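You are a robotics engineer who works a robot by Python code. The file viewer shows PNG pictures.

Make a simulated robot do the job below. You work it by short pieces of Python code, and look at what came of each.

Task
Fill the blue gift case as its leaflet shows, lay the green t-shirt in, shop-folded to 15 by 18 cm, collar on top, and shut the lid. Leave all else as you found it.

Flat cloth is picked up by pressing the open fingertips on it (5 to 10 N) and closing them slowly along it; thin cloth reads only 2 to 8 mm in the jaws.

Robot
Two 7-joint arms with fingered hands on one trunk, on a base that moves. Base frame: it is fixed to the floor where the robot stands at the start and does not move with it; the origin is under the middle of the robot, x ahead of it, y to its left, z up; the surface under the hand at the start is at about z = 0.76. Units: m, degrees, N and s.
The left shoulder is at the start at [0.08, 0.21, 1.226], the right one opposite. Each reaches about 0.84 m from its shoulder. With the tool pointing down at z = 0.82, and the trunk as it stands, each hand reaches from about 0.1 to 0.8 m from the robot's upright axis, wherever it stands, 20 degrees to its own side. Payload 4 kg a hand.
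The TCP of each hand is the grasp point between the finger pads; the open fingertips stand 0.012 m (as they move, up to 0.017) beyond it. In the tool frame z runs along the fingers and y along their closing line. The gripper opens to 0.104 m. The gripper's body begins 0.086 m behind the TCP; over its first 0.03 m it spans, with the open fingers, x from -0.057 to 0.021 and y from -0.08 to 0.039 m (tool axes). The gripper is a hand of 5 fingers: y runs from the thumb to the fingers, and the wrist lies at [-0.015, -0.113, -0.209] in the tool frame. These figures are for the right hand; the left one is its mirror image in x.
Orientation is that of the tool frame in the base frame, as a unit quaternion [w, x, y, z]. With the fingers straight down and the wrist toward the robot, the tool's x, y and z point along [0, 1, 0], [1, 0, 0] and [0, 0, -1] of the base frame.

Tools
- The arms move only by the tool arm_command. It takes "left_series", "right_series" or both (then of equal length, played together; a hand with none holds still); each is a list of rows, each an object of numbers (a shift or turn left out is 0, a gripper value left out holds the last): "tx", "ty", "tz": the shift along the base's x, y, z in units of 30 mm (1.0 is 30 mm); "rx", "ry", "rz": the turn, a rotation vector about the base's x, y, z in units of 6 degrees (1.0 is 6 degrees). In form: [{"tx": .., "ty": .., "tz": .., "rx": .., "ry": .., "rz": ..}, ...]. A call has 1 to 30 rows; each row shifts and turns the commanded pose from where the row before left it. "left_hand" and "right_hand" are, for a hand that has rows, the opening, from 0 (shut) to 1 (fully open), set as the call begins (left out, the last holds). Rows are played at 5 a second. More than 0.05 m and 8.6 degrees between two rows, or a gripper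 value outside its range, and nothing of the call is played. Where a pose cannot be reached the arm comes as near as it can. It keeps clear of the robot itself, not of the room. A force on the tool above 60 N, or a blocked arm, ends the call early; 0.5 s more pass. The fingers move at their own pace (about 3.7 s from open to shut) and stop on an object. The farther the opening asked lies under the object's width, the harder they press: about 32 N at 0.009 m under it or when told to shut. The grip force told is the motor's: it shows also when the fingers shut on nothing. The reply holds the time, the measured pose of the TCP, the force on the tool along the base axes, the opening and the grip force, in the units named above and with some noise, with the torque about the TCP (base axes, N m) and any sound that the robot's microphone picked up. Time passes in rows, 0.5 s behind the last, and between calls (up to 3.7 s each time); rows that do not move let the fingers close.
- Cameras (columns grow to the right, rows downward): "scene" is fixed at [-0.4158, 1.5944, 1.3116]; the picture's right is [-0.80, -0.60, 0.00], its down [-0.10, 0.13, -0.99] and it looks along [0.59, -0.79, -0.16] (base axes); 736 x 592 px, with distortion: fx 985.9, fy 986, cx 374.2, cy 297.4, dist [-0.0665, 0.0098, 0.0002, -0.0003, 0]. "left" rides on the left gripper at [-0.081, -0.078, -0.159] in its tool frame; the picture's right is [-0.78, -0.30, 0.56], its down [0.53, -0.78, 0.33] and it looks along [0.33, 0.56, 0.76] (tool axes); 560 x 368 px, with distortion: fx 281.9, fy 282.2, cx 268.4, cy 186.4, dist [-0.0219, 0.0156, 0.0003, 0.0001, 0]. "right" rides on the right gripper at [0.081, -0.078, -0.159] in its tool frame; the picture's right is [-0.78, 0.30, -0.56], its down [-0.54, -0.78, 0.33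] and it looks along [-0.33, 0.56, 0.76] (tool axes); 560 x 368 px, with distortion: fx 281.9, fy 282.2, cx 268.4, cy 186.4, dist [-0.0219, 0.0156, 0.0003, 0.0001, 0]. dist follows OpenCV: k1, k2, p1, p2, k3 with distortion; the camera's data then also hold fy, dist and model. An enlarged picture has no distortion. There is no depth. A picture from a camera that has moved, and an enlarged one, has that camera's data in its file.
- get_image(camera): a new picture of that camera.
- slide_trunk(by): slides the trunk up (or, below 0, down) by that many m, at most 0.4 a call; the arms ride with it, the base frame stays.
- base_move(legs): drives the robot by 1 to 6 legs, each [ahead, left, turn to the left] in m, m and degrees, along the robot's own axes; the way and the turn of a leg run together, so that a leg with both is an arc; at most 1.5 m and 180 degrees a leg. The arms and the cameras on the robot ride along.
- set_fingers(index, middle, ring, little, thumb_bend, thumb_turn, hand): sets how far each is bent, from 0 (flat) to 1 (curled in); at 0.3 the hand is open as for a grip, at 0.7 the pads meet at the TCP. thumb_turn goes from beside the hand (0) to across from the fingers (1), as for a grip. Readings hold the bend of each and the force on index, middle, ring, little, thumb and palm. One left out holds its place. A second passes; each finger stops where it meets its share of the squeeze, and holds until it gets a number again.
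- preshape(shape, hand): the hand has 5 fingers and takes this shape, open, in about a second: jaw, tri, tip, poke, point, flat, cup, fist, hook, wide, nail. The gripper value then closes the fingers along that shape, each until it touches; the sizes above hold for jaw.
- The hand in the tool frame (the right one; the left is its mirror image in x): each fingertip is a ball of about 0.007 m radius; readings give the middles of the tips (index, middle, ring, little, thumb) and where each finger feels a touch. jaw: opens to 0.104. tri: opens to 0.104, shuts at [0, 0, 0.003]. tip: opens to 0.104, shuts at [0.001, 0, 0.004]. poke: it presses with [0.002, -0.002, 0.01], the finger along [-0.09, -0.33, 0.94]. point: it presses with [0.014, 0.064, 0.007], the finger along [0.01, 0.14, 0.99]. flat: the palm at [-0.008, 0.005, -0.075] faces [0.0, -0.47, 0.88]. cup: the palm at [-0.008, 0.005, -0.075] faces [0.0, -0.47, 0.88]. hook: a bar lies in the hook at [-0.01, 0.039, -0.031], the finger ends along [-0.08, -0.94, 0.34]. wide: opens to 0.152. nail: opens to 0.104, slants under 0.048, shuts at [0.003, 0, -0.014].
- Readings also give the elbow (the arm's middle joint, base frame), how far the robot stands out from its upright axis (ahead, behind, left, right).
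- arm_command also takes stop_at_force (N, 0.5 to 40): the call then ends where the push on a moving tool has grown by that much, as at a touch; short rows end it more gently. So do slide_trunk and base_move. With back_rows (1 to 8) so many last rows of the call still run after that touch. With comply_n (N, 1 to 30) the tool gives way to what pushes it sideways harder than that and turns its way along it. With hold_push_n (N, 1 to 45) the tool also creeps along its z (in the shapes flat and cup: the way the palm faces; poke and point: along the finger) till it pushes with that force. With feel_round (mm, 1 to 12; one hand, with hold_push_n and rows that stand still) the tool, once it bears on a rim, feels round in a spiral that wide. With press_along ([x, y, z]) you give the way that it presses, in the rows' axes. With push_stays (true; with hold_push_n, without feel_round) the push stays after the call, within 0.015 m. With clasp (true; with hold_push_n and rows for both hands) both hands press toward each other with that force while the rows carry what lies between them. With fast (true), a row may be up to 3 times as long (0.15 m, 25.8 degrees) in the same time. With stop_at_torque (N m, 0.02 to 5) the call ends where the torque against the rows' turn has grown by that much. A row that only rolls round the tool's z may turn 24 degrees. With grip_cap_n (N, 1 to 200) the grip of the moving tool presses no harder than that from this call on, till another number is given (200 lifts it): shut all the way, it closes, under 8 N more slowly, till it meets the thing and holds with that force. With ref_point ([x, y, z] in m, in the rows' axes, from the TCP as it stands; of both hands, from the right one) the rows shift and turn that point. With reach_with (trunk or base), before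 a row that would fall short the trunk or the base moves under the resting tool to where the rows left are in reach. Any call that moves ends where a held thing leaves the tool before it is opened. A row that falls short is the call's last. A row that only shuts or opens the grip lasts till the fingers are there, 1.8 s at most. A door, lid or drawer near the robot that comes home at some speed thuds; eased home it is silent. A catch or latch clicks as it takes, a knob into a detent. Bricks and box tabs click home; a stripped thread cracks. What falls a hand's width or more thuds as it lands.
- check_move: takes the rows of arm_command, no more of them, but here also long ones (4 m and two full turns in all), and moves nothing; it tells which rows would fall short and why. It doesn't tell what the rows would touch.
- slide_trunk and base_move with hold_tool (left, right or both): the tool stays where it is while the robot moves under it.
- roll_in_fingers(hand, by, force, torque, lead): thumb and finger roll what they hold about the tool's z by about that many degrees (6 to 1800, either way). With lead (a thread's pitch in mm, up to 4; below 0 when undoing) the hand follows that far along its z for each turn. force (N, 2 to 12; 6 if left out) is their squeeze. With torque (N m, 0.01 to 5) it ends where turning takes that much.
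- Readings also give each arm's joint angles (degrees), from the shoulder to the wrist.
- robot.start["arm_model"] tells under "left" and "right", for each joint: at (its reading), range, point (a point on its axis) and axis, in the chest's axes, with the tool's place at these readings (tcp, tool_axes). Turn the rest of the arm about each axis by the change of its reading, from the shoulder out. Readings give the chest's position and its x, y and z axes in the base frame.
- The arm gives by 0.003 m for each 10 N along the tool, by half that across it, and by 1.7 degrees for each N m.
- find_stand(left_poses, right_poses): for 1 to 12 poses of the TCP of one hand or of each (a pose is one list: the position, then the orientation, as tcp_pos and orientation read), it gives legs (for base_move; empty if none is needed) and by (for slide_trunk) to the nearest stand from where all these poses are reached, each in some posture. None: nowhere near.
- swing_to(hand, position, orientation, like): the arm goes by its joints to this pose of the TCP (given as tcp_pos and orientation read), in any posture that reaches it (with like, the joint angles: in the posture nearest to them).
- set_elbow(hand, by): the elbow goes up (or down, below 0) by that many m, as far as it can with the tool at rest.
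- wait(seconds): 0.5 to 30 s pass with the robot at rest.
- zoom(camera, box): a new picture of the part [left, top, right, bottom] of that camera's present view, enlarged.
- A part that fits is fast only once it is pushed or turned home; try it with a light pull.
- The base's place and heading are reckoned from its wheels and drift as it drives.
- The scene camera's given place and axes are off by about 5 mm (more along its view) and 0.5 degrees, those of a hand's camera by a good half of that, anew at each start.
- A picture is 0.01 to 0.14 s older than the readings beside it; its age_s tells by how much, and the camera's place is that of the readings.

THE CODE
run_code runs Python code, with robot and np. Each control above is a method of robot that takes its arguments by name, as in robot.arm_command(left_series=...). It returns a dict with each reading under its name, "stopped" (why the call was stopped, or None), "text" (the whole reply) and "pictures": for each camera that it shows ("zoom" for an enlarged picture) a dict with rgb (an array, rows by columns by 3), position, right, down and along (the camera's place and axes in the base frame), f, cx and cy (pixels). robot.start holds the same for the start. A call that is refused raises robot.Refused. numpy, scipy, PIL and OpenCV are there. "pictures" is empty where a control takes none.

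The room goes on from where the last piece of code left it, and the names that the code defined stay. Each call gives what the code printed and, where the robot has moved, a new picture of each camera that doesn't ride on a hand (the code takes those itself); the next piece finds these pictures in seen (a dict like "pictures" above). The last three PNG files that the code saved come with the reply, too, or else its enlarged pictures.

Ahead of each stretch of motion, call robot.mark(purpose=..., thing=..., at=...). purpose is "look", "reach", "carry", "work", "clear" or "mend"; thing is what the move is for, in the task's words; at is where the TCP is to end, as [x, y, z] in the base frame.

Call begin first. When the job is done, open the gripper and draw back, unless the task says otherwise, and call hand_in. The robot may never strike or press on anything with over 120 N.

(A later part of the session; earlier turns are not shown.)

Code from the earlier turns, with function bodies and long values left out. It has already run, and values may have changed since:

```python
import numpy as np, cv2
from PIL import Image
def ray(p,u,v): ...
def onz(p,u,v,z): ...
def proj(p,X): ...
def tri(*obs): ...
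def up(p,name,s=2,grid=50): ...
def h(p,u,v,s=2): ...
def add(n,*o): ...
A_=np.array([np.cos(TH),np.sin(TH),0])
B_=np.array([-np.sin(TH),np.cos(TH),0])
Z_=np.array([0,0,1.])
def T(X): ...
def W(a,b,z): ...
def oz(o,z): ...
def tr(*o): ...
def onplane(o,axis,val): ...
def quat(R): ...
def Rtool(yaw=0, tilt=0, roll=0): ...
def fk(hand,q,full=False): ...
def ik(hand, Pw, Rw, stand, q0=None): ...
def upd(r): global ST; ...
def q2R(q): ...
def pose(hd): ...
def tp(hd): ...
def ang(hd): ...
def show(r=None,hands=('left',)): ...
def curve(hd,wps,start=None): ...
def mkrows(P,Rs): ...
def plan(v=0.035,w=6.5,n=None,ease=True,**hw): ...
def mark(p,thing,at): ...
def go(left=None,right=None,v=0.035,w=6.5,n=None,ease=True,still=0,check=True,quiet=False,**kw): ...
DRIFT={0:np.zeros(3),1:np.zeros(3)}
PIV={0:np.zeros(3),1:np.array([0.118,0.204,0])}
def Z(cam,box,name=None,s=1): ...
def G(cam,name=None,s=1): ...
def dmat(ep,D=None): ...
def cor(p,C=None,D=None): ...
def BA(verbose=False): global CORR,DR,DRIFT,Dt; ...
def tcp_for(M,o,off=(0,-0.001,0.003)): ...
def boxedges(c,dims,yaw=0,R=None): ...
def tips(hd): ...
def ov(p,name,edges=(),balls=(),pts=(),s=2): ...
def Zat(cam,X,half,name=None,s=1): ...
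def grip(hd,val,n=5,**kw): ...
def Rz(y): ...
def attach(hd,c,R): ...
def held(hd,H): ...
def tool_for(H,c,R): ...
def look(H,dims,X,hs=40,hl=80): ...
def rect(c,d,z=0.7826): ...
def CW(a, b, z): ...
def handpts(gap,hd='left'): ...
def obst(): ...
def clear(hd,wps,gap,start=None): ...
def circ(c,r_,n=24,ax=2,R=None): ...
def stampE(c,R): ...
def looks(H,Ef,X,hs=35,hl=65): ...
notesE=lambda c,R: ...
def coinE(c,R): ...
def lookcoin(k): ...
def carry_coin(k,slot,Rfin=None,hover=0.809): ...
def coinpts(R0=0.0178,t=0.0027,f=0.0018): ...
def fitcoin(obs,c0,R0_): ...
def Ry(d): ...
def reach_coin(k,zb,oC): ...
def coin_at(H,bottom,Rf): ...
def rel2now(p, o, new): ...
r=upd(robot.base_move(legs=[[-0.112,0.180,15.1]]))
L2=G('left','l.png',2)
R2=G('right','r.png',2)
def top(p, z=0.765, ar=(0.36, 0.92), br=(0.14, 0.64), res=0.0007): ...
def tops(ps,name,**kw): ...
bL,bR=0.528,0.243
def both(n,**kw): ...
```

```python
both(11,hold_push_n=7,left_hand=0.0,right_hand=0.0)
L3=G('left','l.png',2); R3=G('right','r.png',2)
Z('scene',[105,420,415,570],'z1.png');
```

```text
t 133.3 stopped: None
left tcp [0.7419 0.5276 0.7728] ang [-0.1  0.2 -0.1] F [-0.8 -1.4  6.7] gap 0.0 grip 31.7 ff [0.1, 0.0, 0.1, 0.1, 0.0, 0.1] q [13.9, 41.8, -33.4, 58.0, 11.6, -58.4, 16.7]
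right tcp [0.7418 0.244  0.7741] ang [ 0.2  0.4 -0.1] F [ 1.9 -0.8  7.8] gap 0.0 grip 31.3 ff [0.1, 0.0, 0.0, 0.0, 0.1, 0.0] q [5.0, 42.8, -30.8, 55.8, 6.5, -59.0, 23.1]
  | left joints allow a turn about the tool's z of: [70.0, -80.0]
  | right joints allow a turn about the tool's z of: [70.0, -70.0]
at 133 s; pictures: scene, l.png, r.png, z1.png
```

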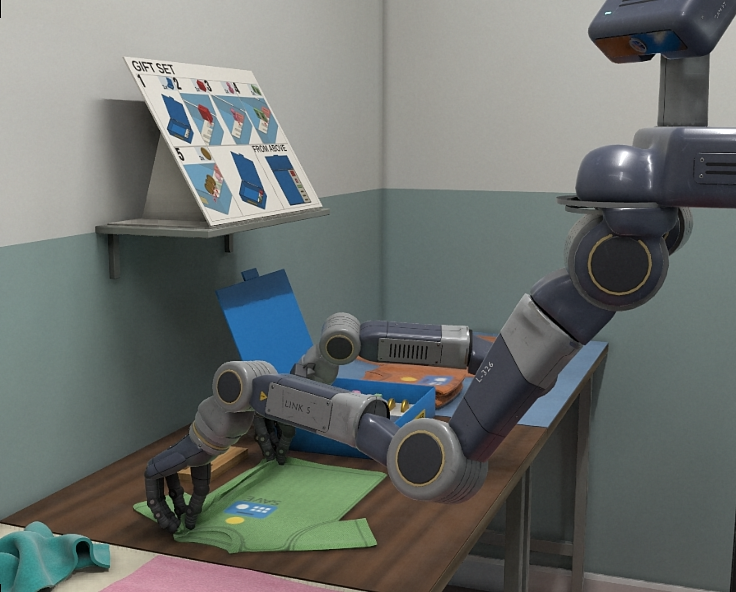

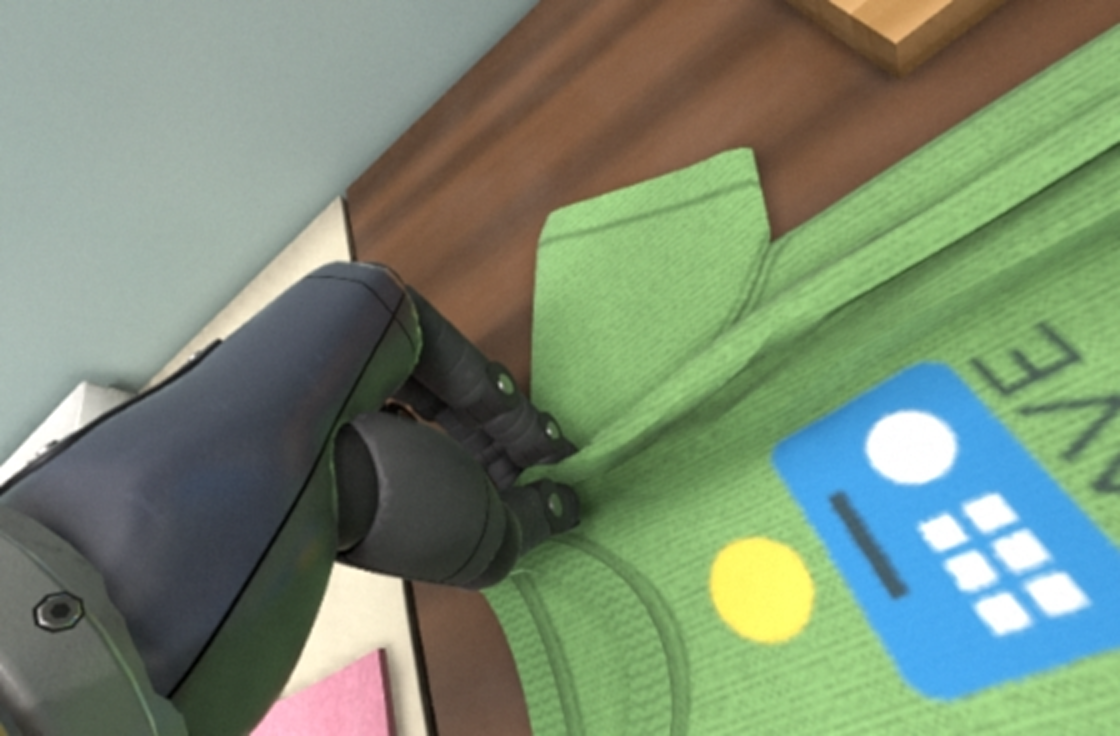

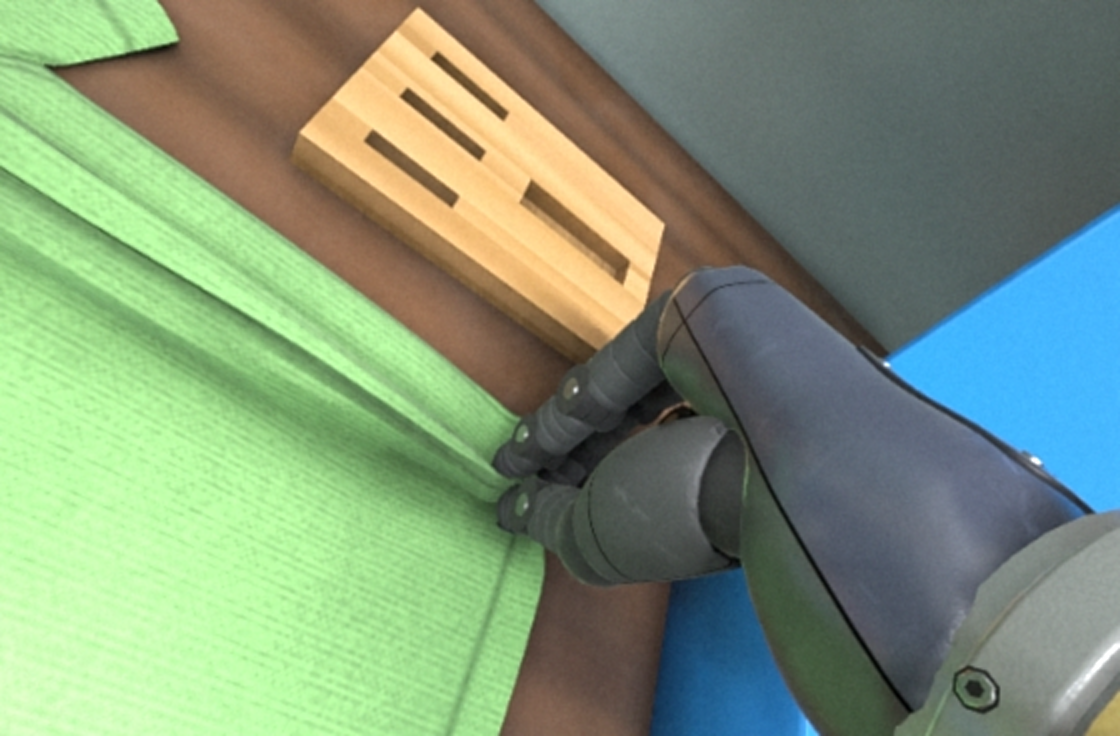

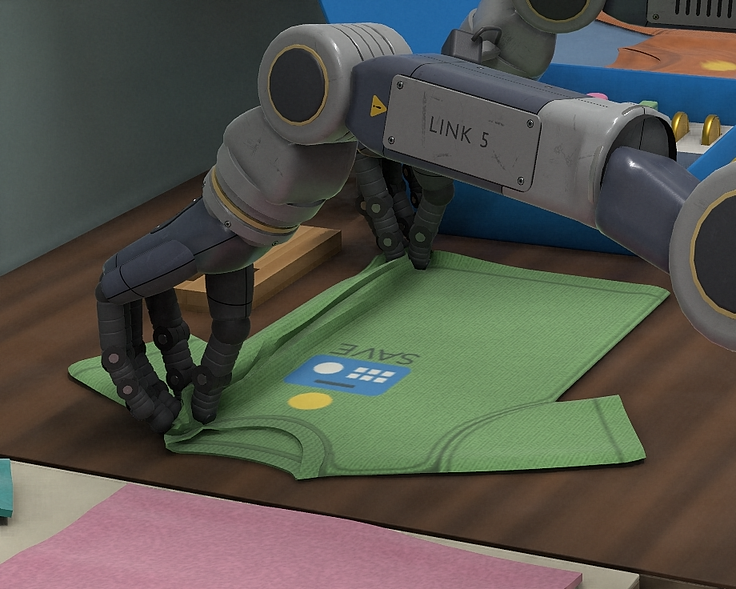

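```python
mark('work','green t-shirt',(0.765,bL,1.06))
go(left=[((0.742,bL+0.001,0.86),(0,6,0))],right=[((0.742,bR-0.001,0.86),(0,6,0))],v=0.012)
L3=G('left','l.png',2); R3=G('right','r.png',2)
Z('scene',[105,380,415,570],'z1.png',2);
```

```text
t 135.8 stopped: None
left tcp [0.7422 0.5295 0.8539] ang [0.1 5.8 0.2] F [ 1.4 -2.  -2.5] gap 0.0 grip 32.3 ff [0.0, 0.0, 0.1, 0.0, 0.0, 0.0] q [15.9, 42.2, -32.1, 72.0, 9.6, -67.0, 17.1]
right tcp [0.7418 0.2414 0.8545] ang [-0.2  5.4  0.1] F [-0.9 -0.5 -0.4] gap 0.0 grip 32.4 ff [0.1, 0.1, 0.1, 0.1, 0.0, 0.1] q [6.9, 43.2, -29.7, 69.6, 5.0, -68.1, 22.8]
  | left joints allow a turn about the tool's z of: [90.0, -100.0]
  | right joints allow a turn about the tool's z of: [90.0, -90.0]
at 136 s; pictures: scene, l.png, r.png, z1.png
```

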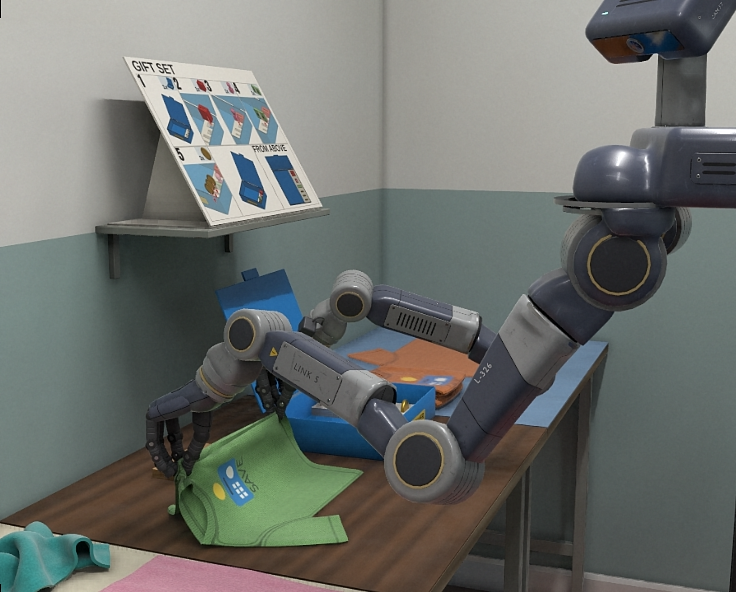

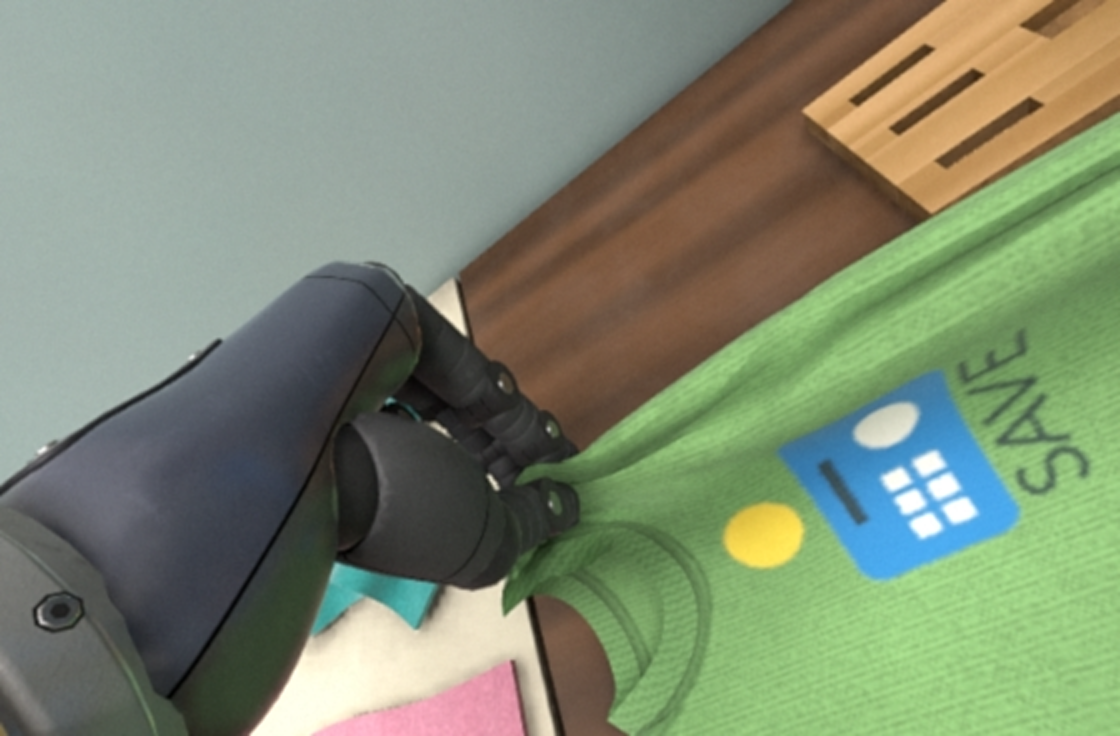

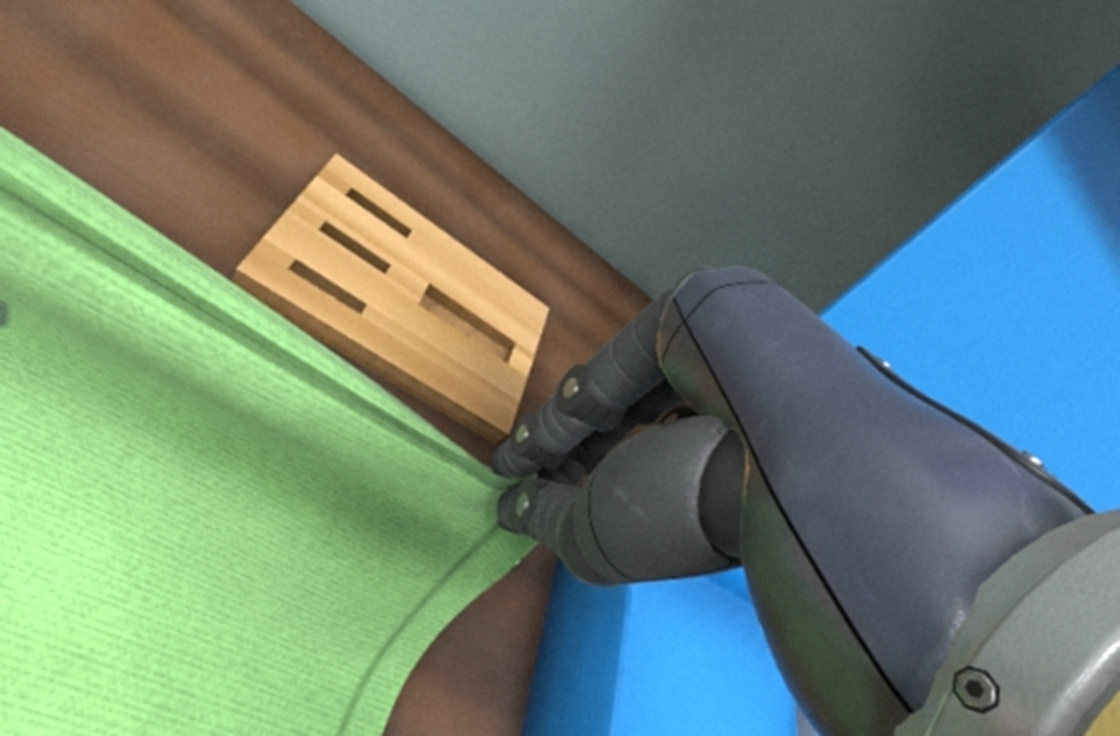

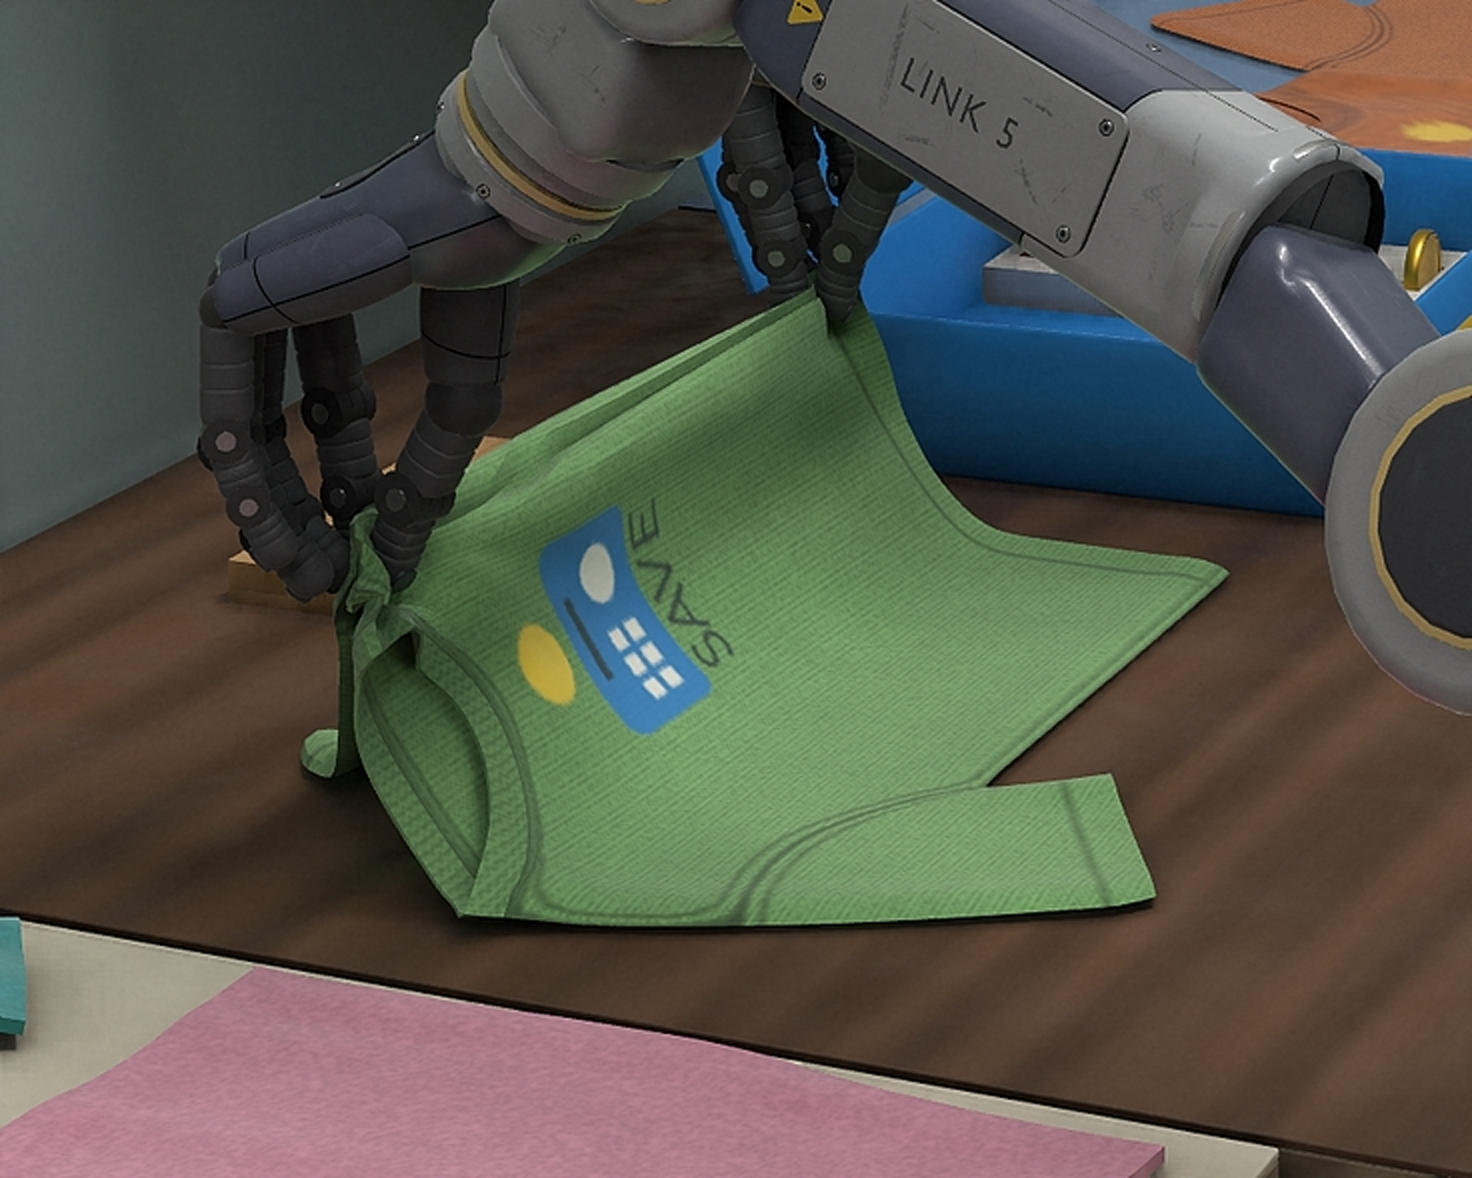

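```python
lw=[((0.748,bL+0.002,0.96),(0,20,0)),((0.765,bL+0.002,1.06),(0,32,0))]; rw=[((0.748,bR-0.002,0.96),(0,20,0)),((0.765,bR-0.002,1.06),(0,32,0))]
print(clear('right',rw,0.004))
go(left=lw,right=rw,v=0.02)
L3=G('left','l.png',2); R3=G('right','r.png',2)
Z('scene',[105,260,415,570],'z1.png',2);
```

```text
{'lid': (0.053, 0.0, 26), 'shelf': (0.041, 1.0, 22), 'wall': (0.228, 1.0, 0), 'rim': (0.064, 0.0, 27)}
t 139.2 stopped: None
left tcp [0.7648 0.5301 1.0601] ang [-0.1 32.2 -0.3] F [ 1.  -3.3 -0.8] gap 0.0 grip 32.2 ff [0.0, 0.1, 0.0, 0.1, 0.1, 0.0] q [17.2, 49.0, -29.0, 90.5, 5.5, -66.0, 19.1]
right tcp [0.7647 0.241  1.0605] ang [ 0.1 32.3  0.2] F [ 1.5  0.5 -1.7] gap 0.0 grip 32.2 ff [0.0, 0.0, 0.0, 0.0, 0.0, 0.0] q [8.2, 50.0, -28.6, 88.4, -2.1, -67.7, 24.8]
  | left joints allow a turn about the tool's z of: [160.0, -160.0]
  | right joints allow a turn about the tool's z of: [140.0, -150.0]
at 140 s; pictures: scene, l.png, r.png, z1.png
```

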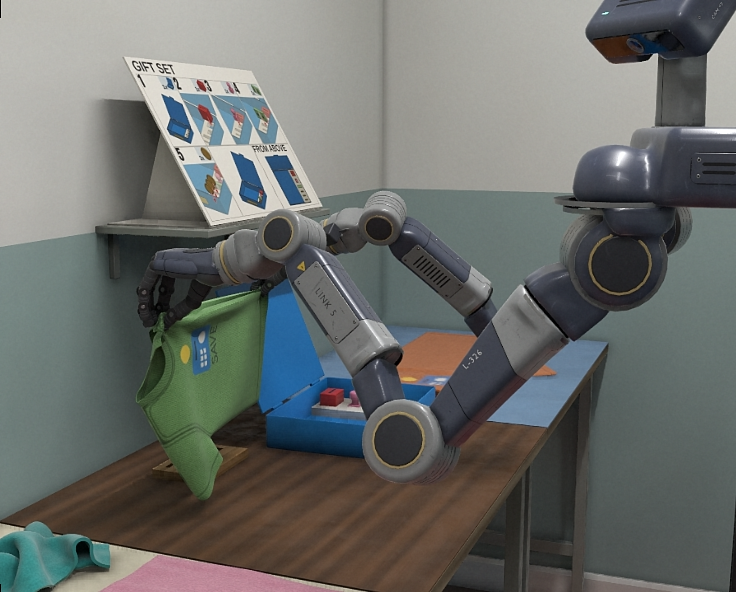

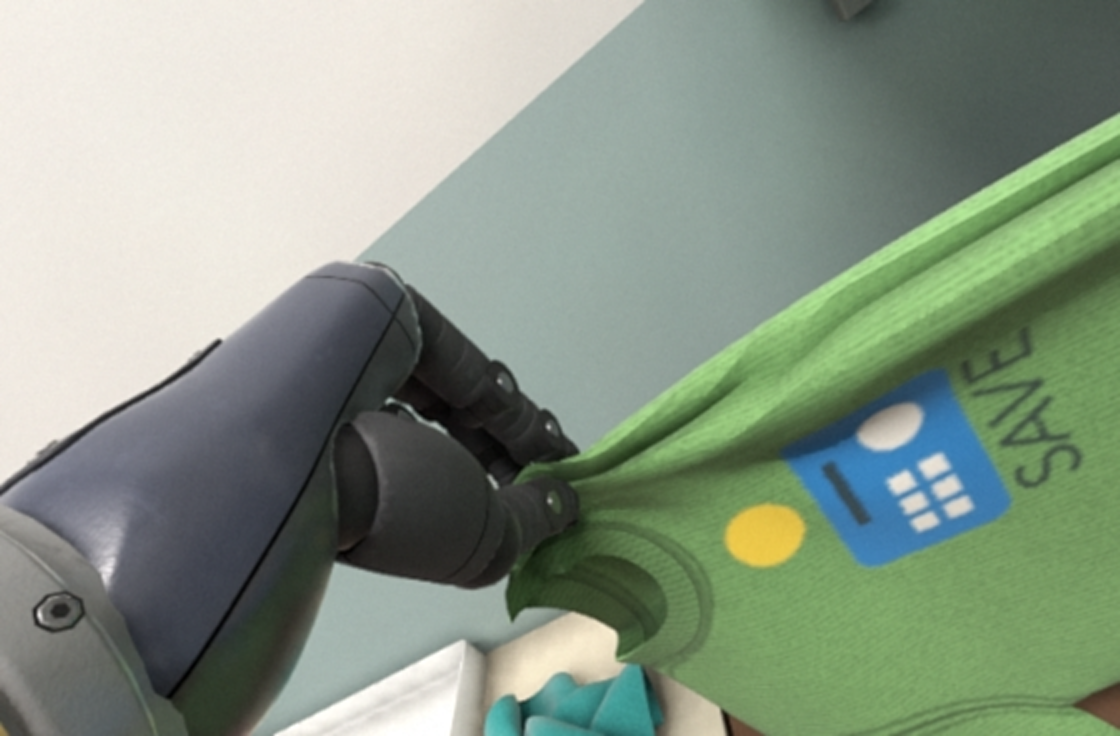

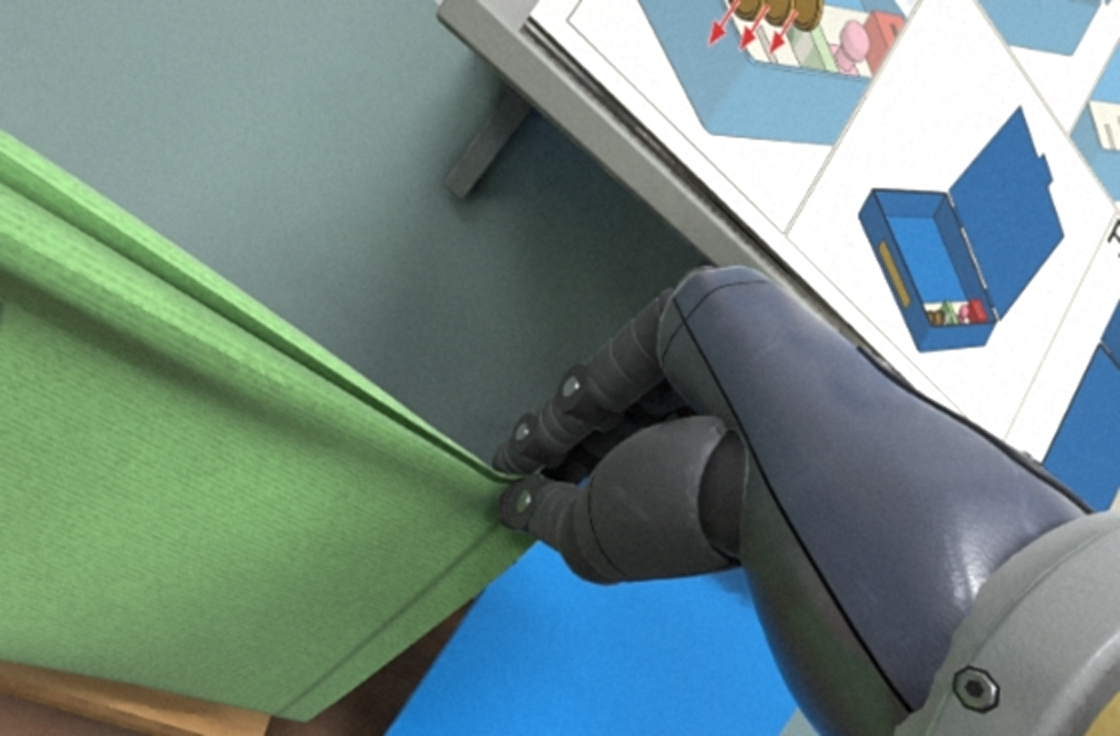

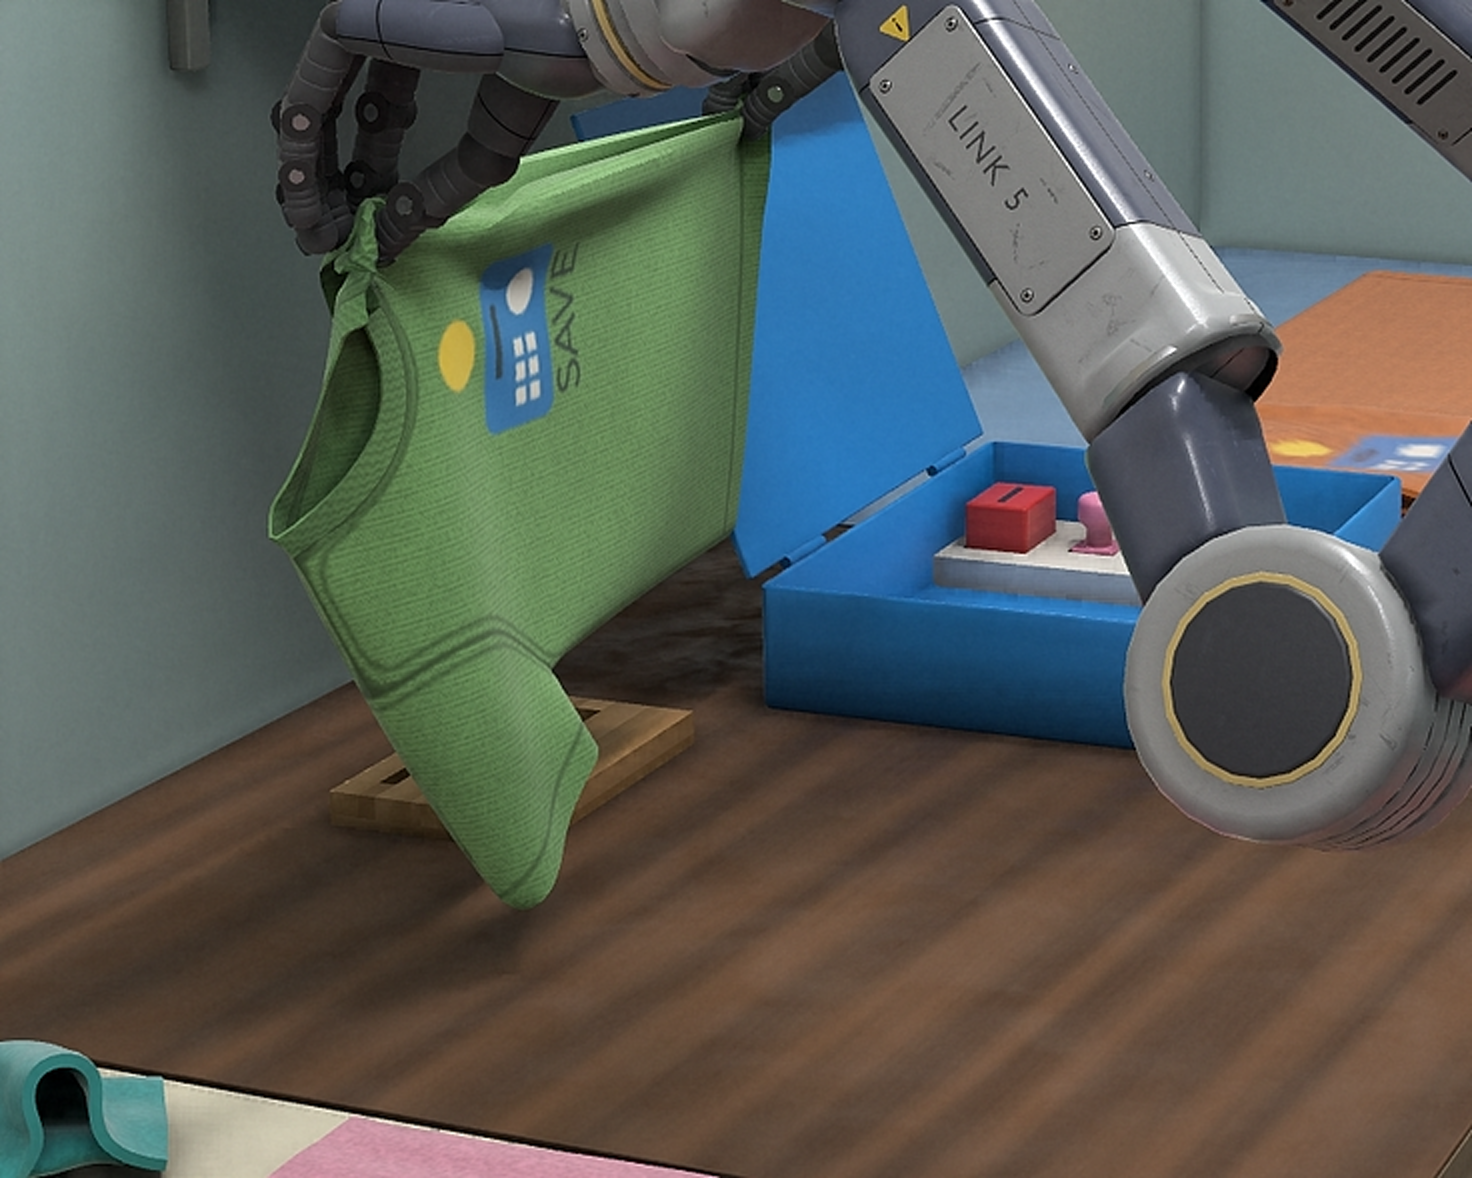

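```python
path=[(0.752,1.046),(0.695,1.0),(0.60,0.912),(0.505,0.82),(0.462,0.789),(0.44,0.782)]
lw=[((a,bL+0.002,z),(0,30,0)) for a,z in path]; rw=[((a,bR-0.002,z),(0,30,0)) for a,z in path]
mark('work','green t-shirt',(0.44,bL,0.782))
go(left=lw,right=rw,v=0.019)
L3=G('left','l.png',2); R3=G('right','r.png',2)
Z('scene',[150,400,460,592],'z1.png',2);
```

```text
t 145.5 stopped: None
left tcp [0.4389 0.53   0.7823] ang [-0.1 30.1 -0.1] F [ 2.5 -1.9 -1. ] gap 0.0 grip 32.4 ff [0.0, 0.0, 0.1, 0.0, 0.0, 0.1] q [10.1, -43.4, -8.5, 116.8, 10.9, -7.0, -17.7]
right tcp [0.439  0.2409 0.7824] ang [ 0.1 30.  -0.1] F [ 3.3 -0.9 -0.6] gap 0.0 grip 32.1 ff [0.0, 0.0, 0.0, 0.0, 0.1, 0.0] q [20.2, -45.3, -24.1, 114.7, -38.9, -6.2, 21.9]
  | left joints allow a turn about the tool's z of: [70.0, 0.0]
  | right joints allow a turn about the tool's z of: [0.0, -80.0]
at 146 s; pictures: scene, l.png, r.png, z1.png
```

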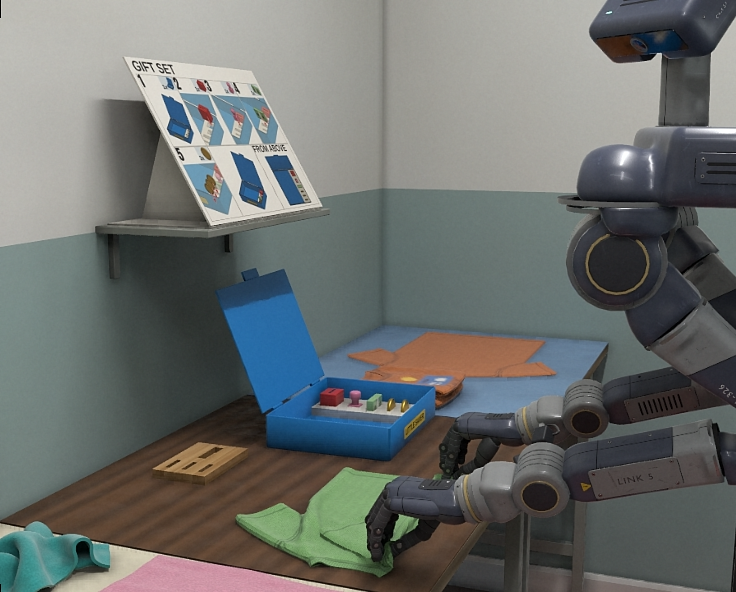

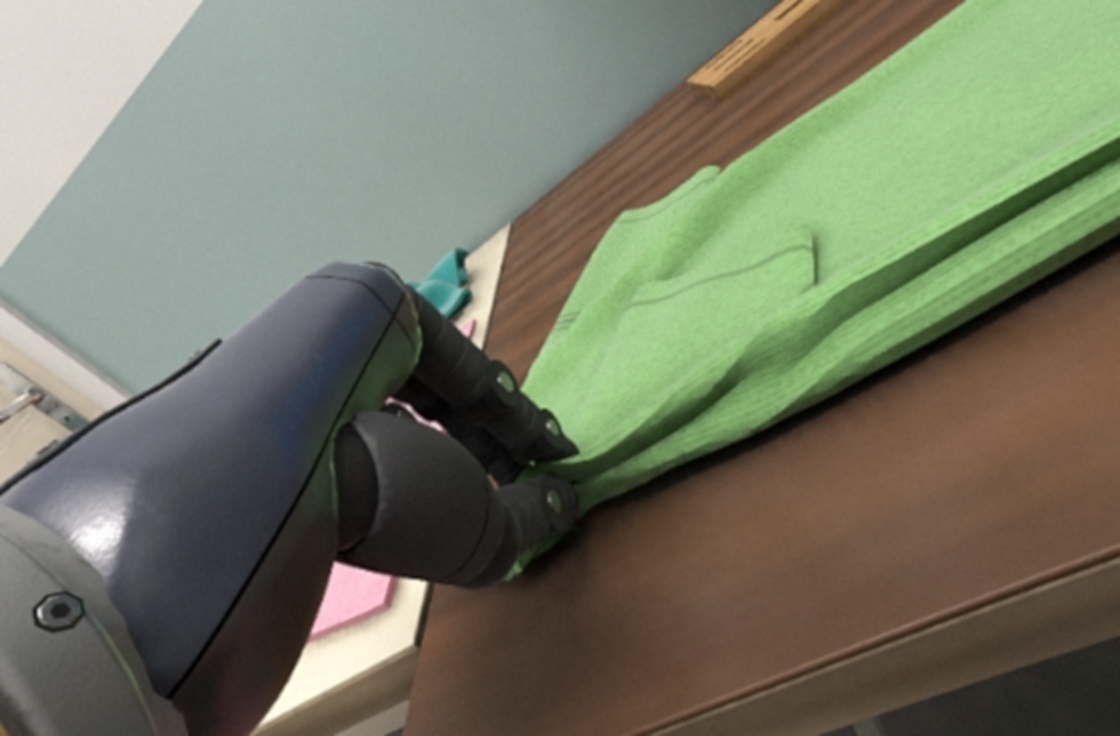

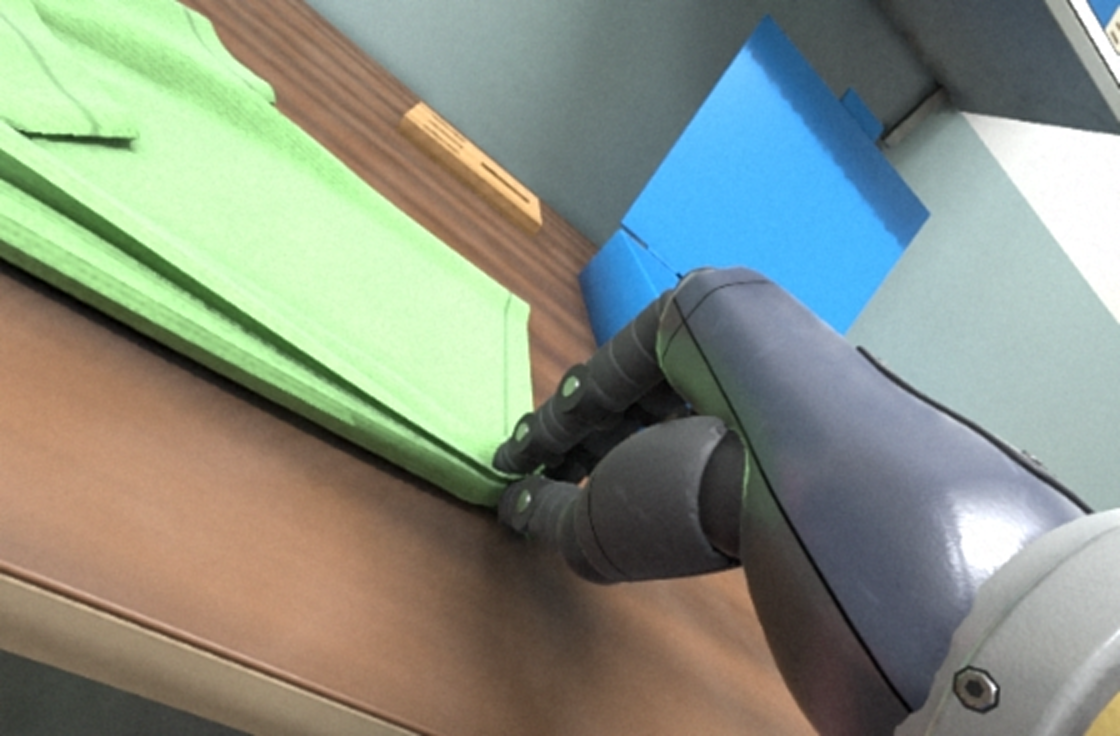

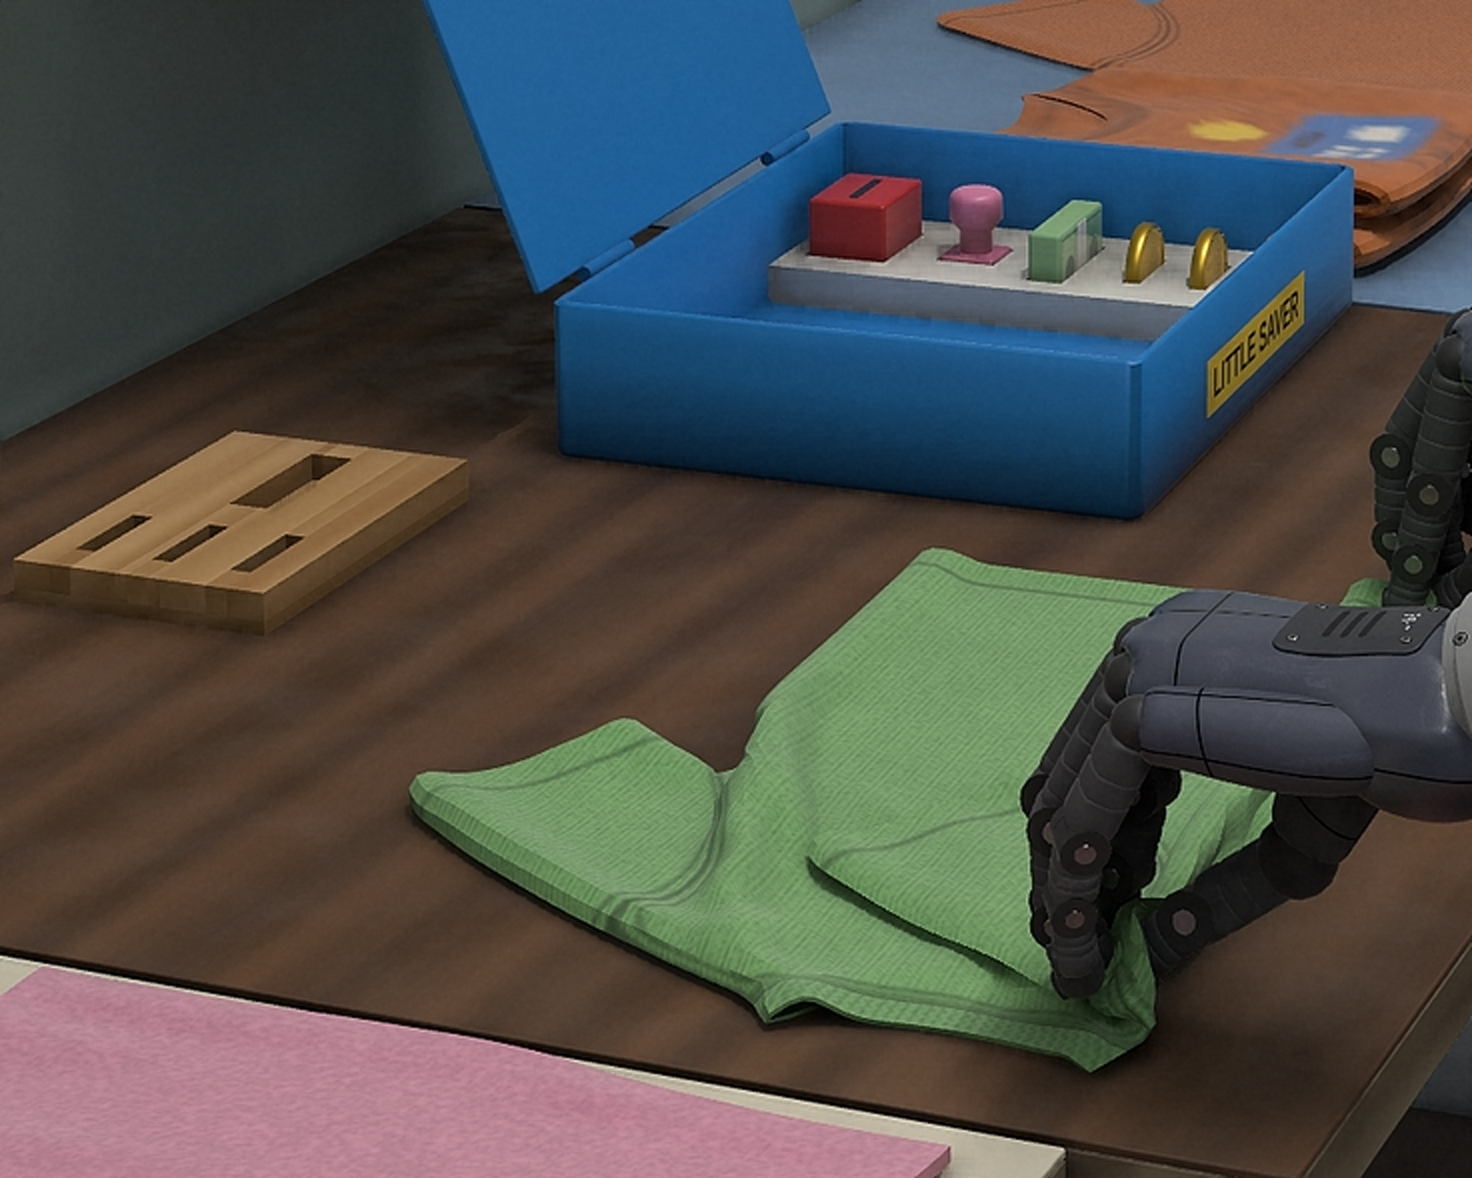

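```python
mark('clear','green t-shirt',(0.50,bL,0.90))
go(left=[((0.438,bL+0.002,0.786),(0,30,0))],right=[((0.438,bR-0.002,0.786),(0,30,0))],n=4,left_hand=0.25,right_hand=0.25,quiet=True)
path=[((0.428,0.806),28),((0.44,0.86),18),((0.52,0.90),0)]
go(left=[((a,bL,z),(0,t,0)) for (a,z),t in path],right=[((a,bR,z),(0,t,0)) for (a,z),t in path],v=0.02)
L3=G('left','l.png',2); R3=G('right','r.png',2)
S3=Z('scene',[180,430,490,592],'z1.png',2)
tops([L3,R3],'t.png',z=0.768,ar=(0.36,0.80))
```

```text
t 151.1 stopped: None
left tcp [0.5202 0.5282 0.9   ] ang [ 0.1 -0.1 -0.1] F [ 0.6 -0.9 -2.2] gap 0.026 grip 0.0 ff [0.0, 0.0, 0.1, 0.0, 0.1, 0.0] q [25.3, 16.7, -34.6, 122.3, 2.5, -99.6, 12.8]
right tcp [0.5195 0.2438 0.8992] ang [-0.4 -0.2  0. ] F [ 0.4 -0.3 -0.5] gap 0.0278 grip 0.1 ff [0.1, 0.0, 0.0, 0.0, 0.0, 0.0] q [19.3, 20.9, -43.3, 119.6, -1.5, -101.3, 25.9]
  | left joints allow a turn about the tool's z of: [230.0, -40.0]
  | right joints allow a turn about the tool's z of: [30.0, -230.0]
at 151 s; pictures: scene, r.png, z1.png, t.png
```

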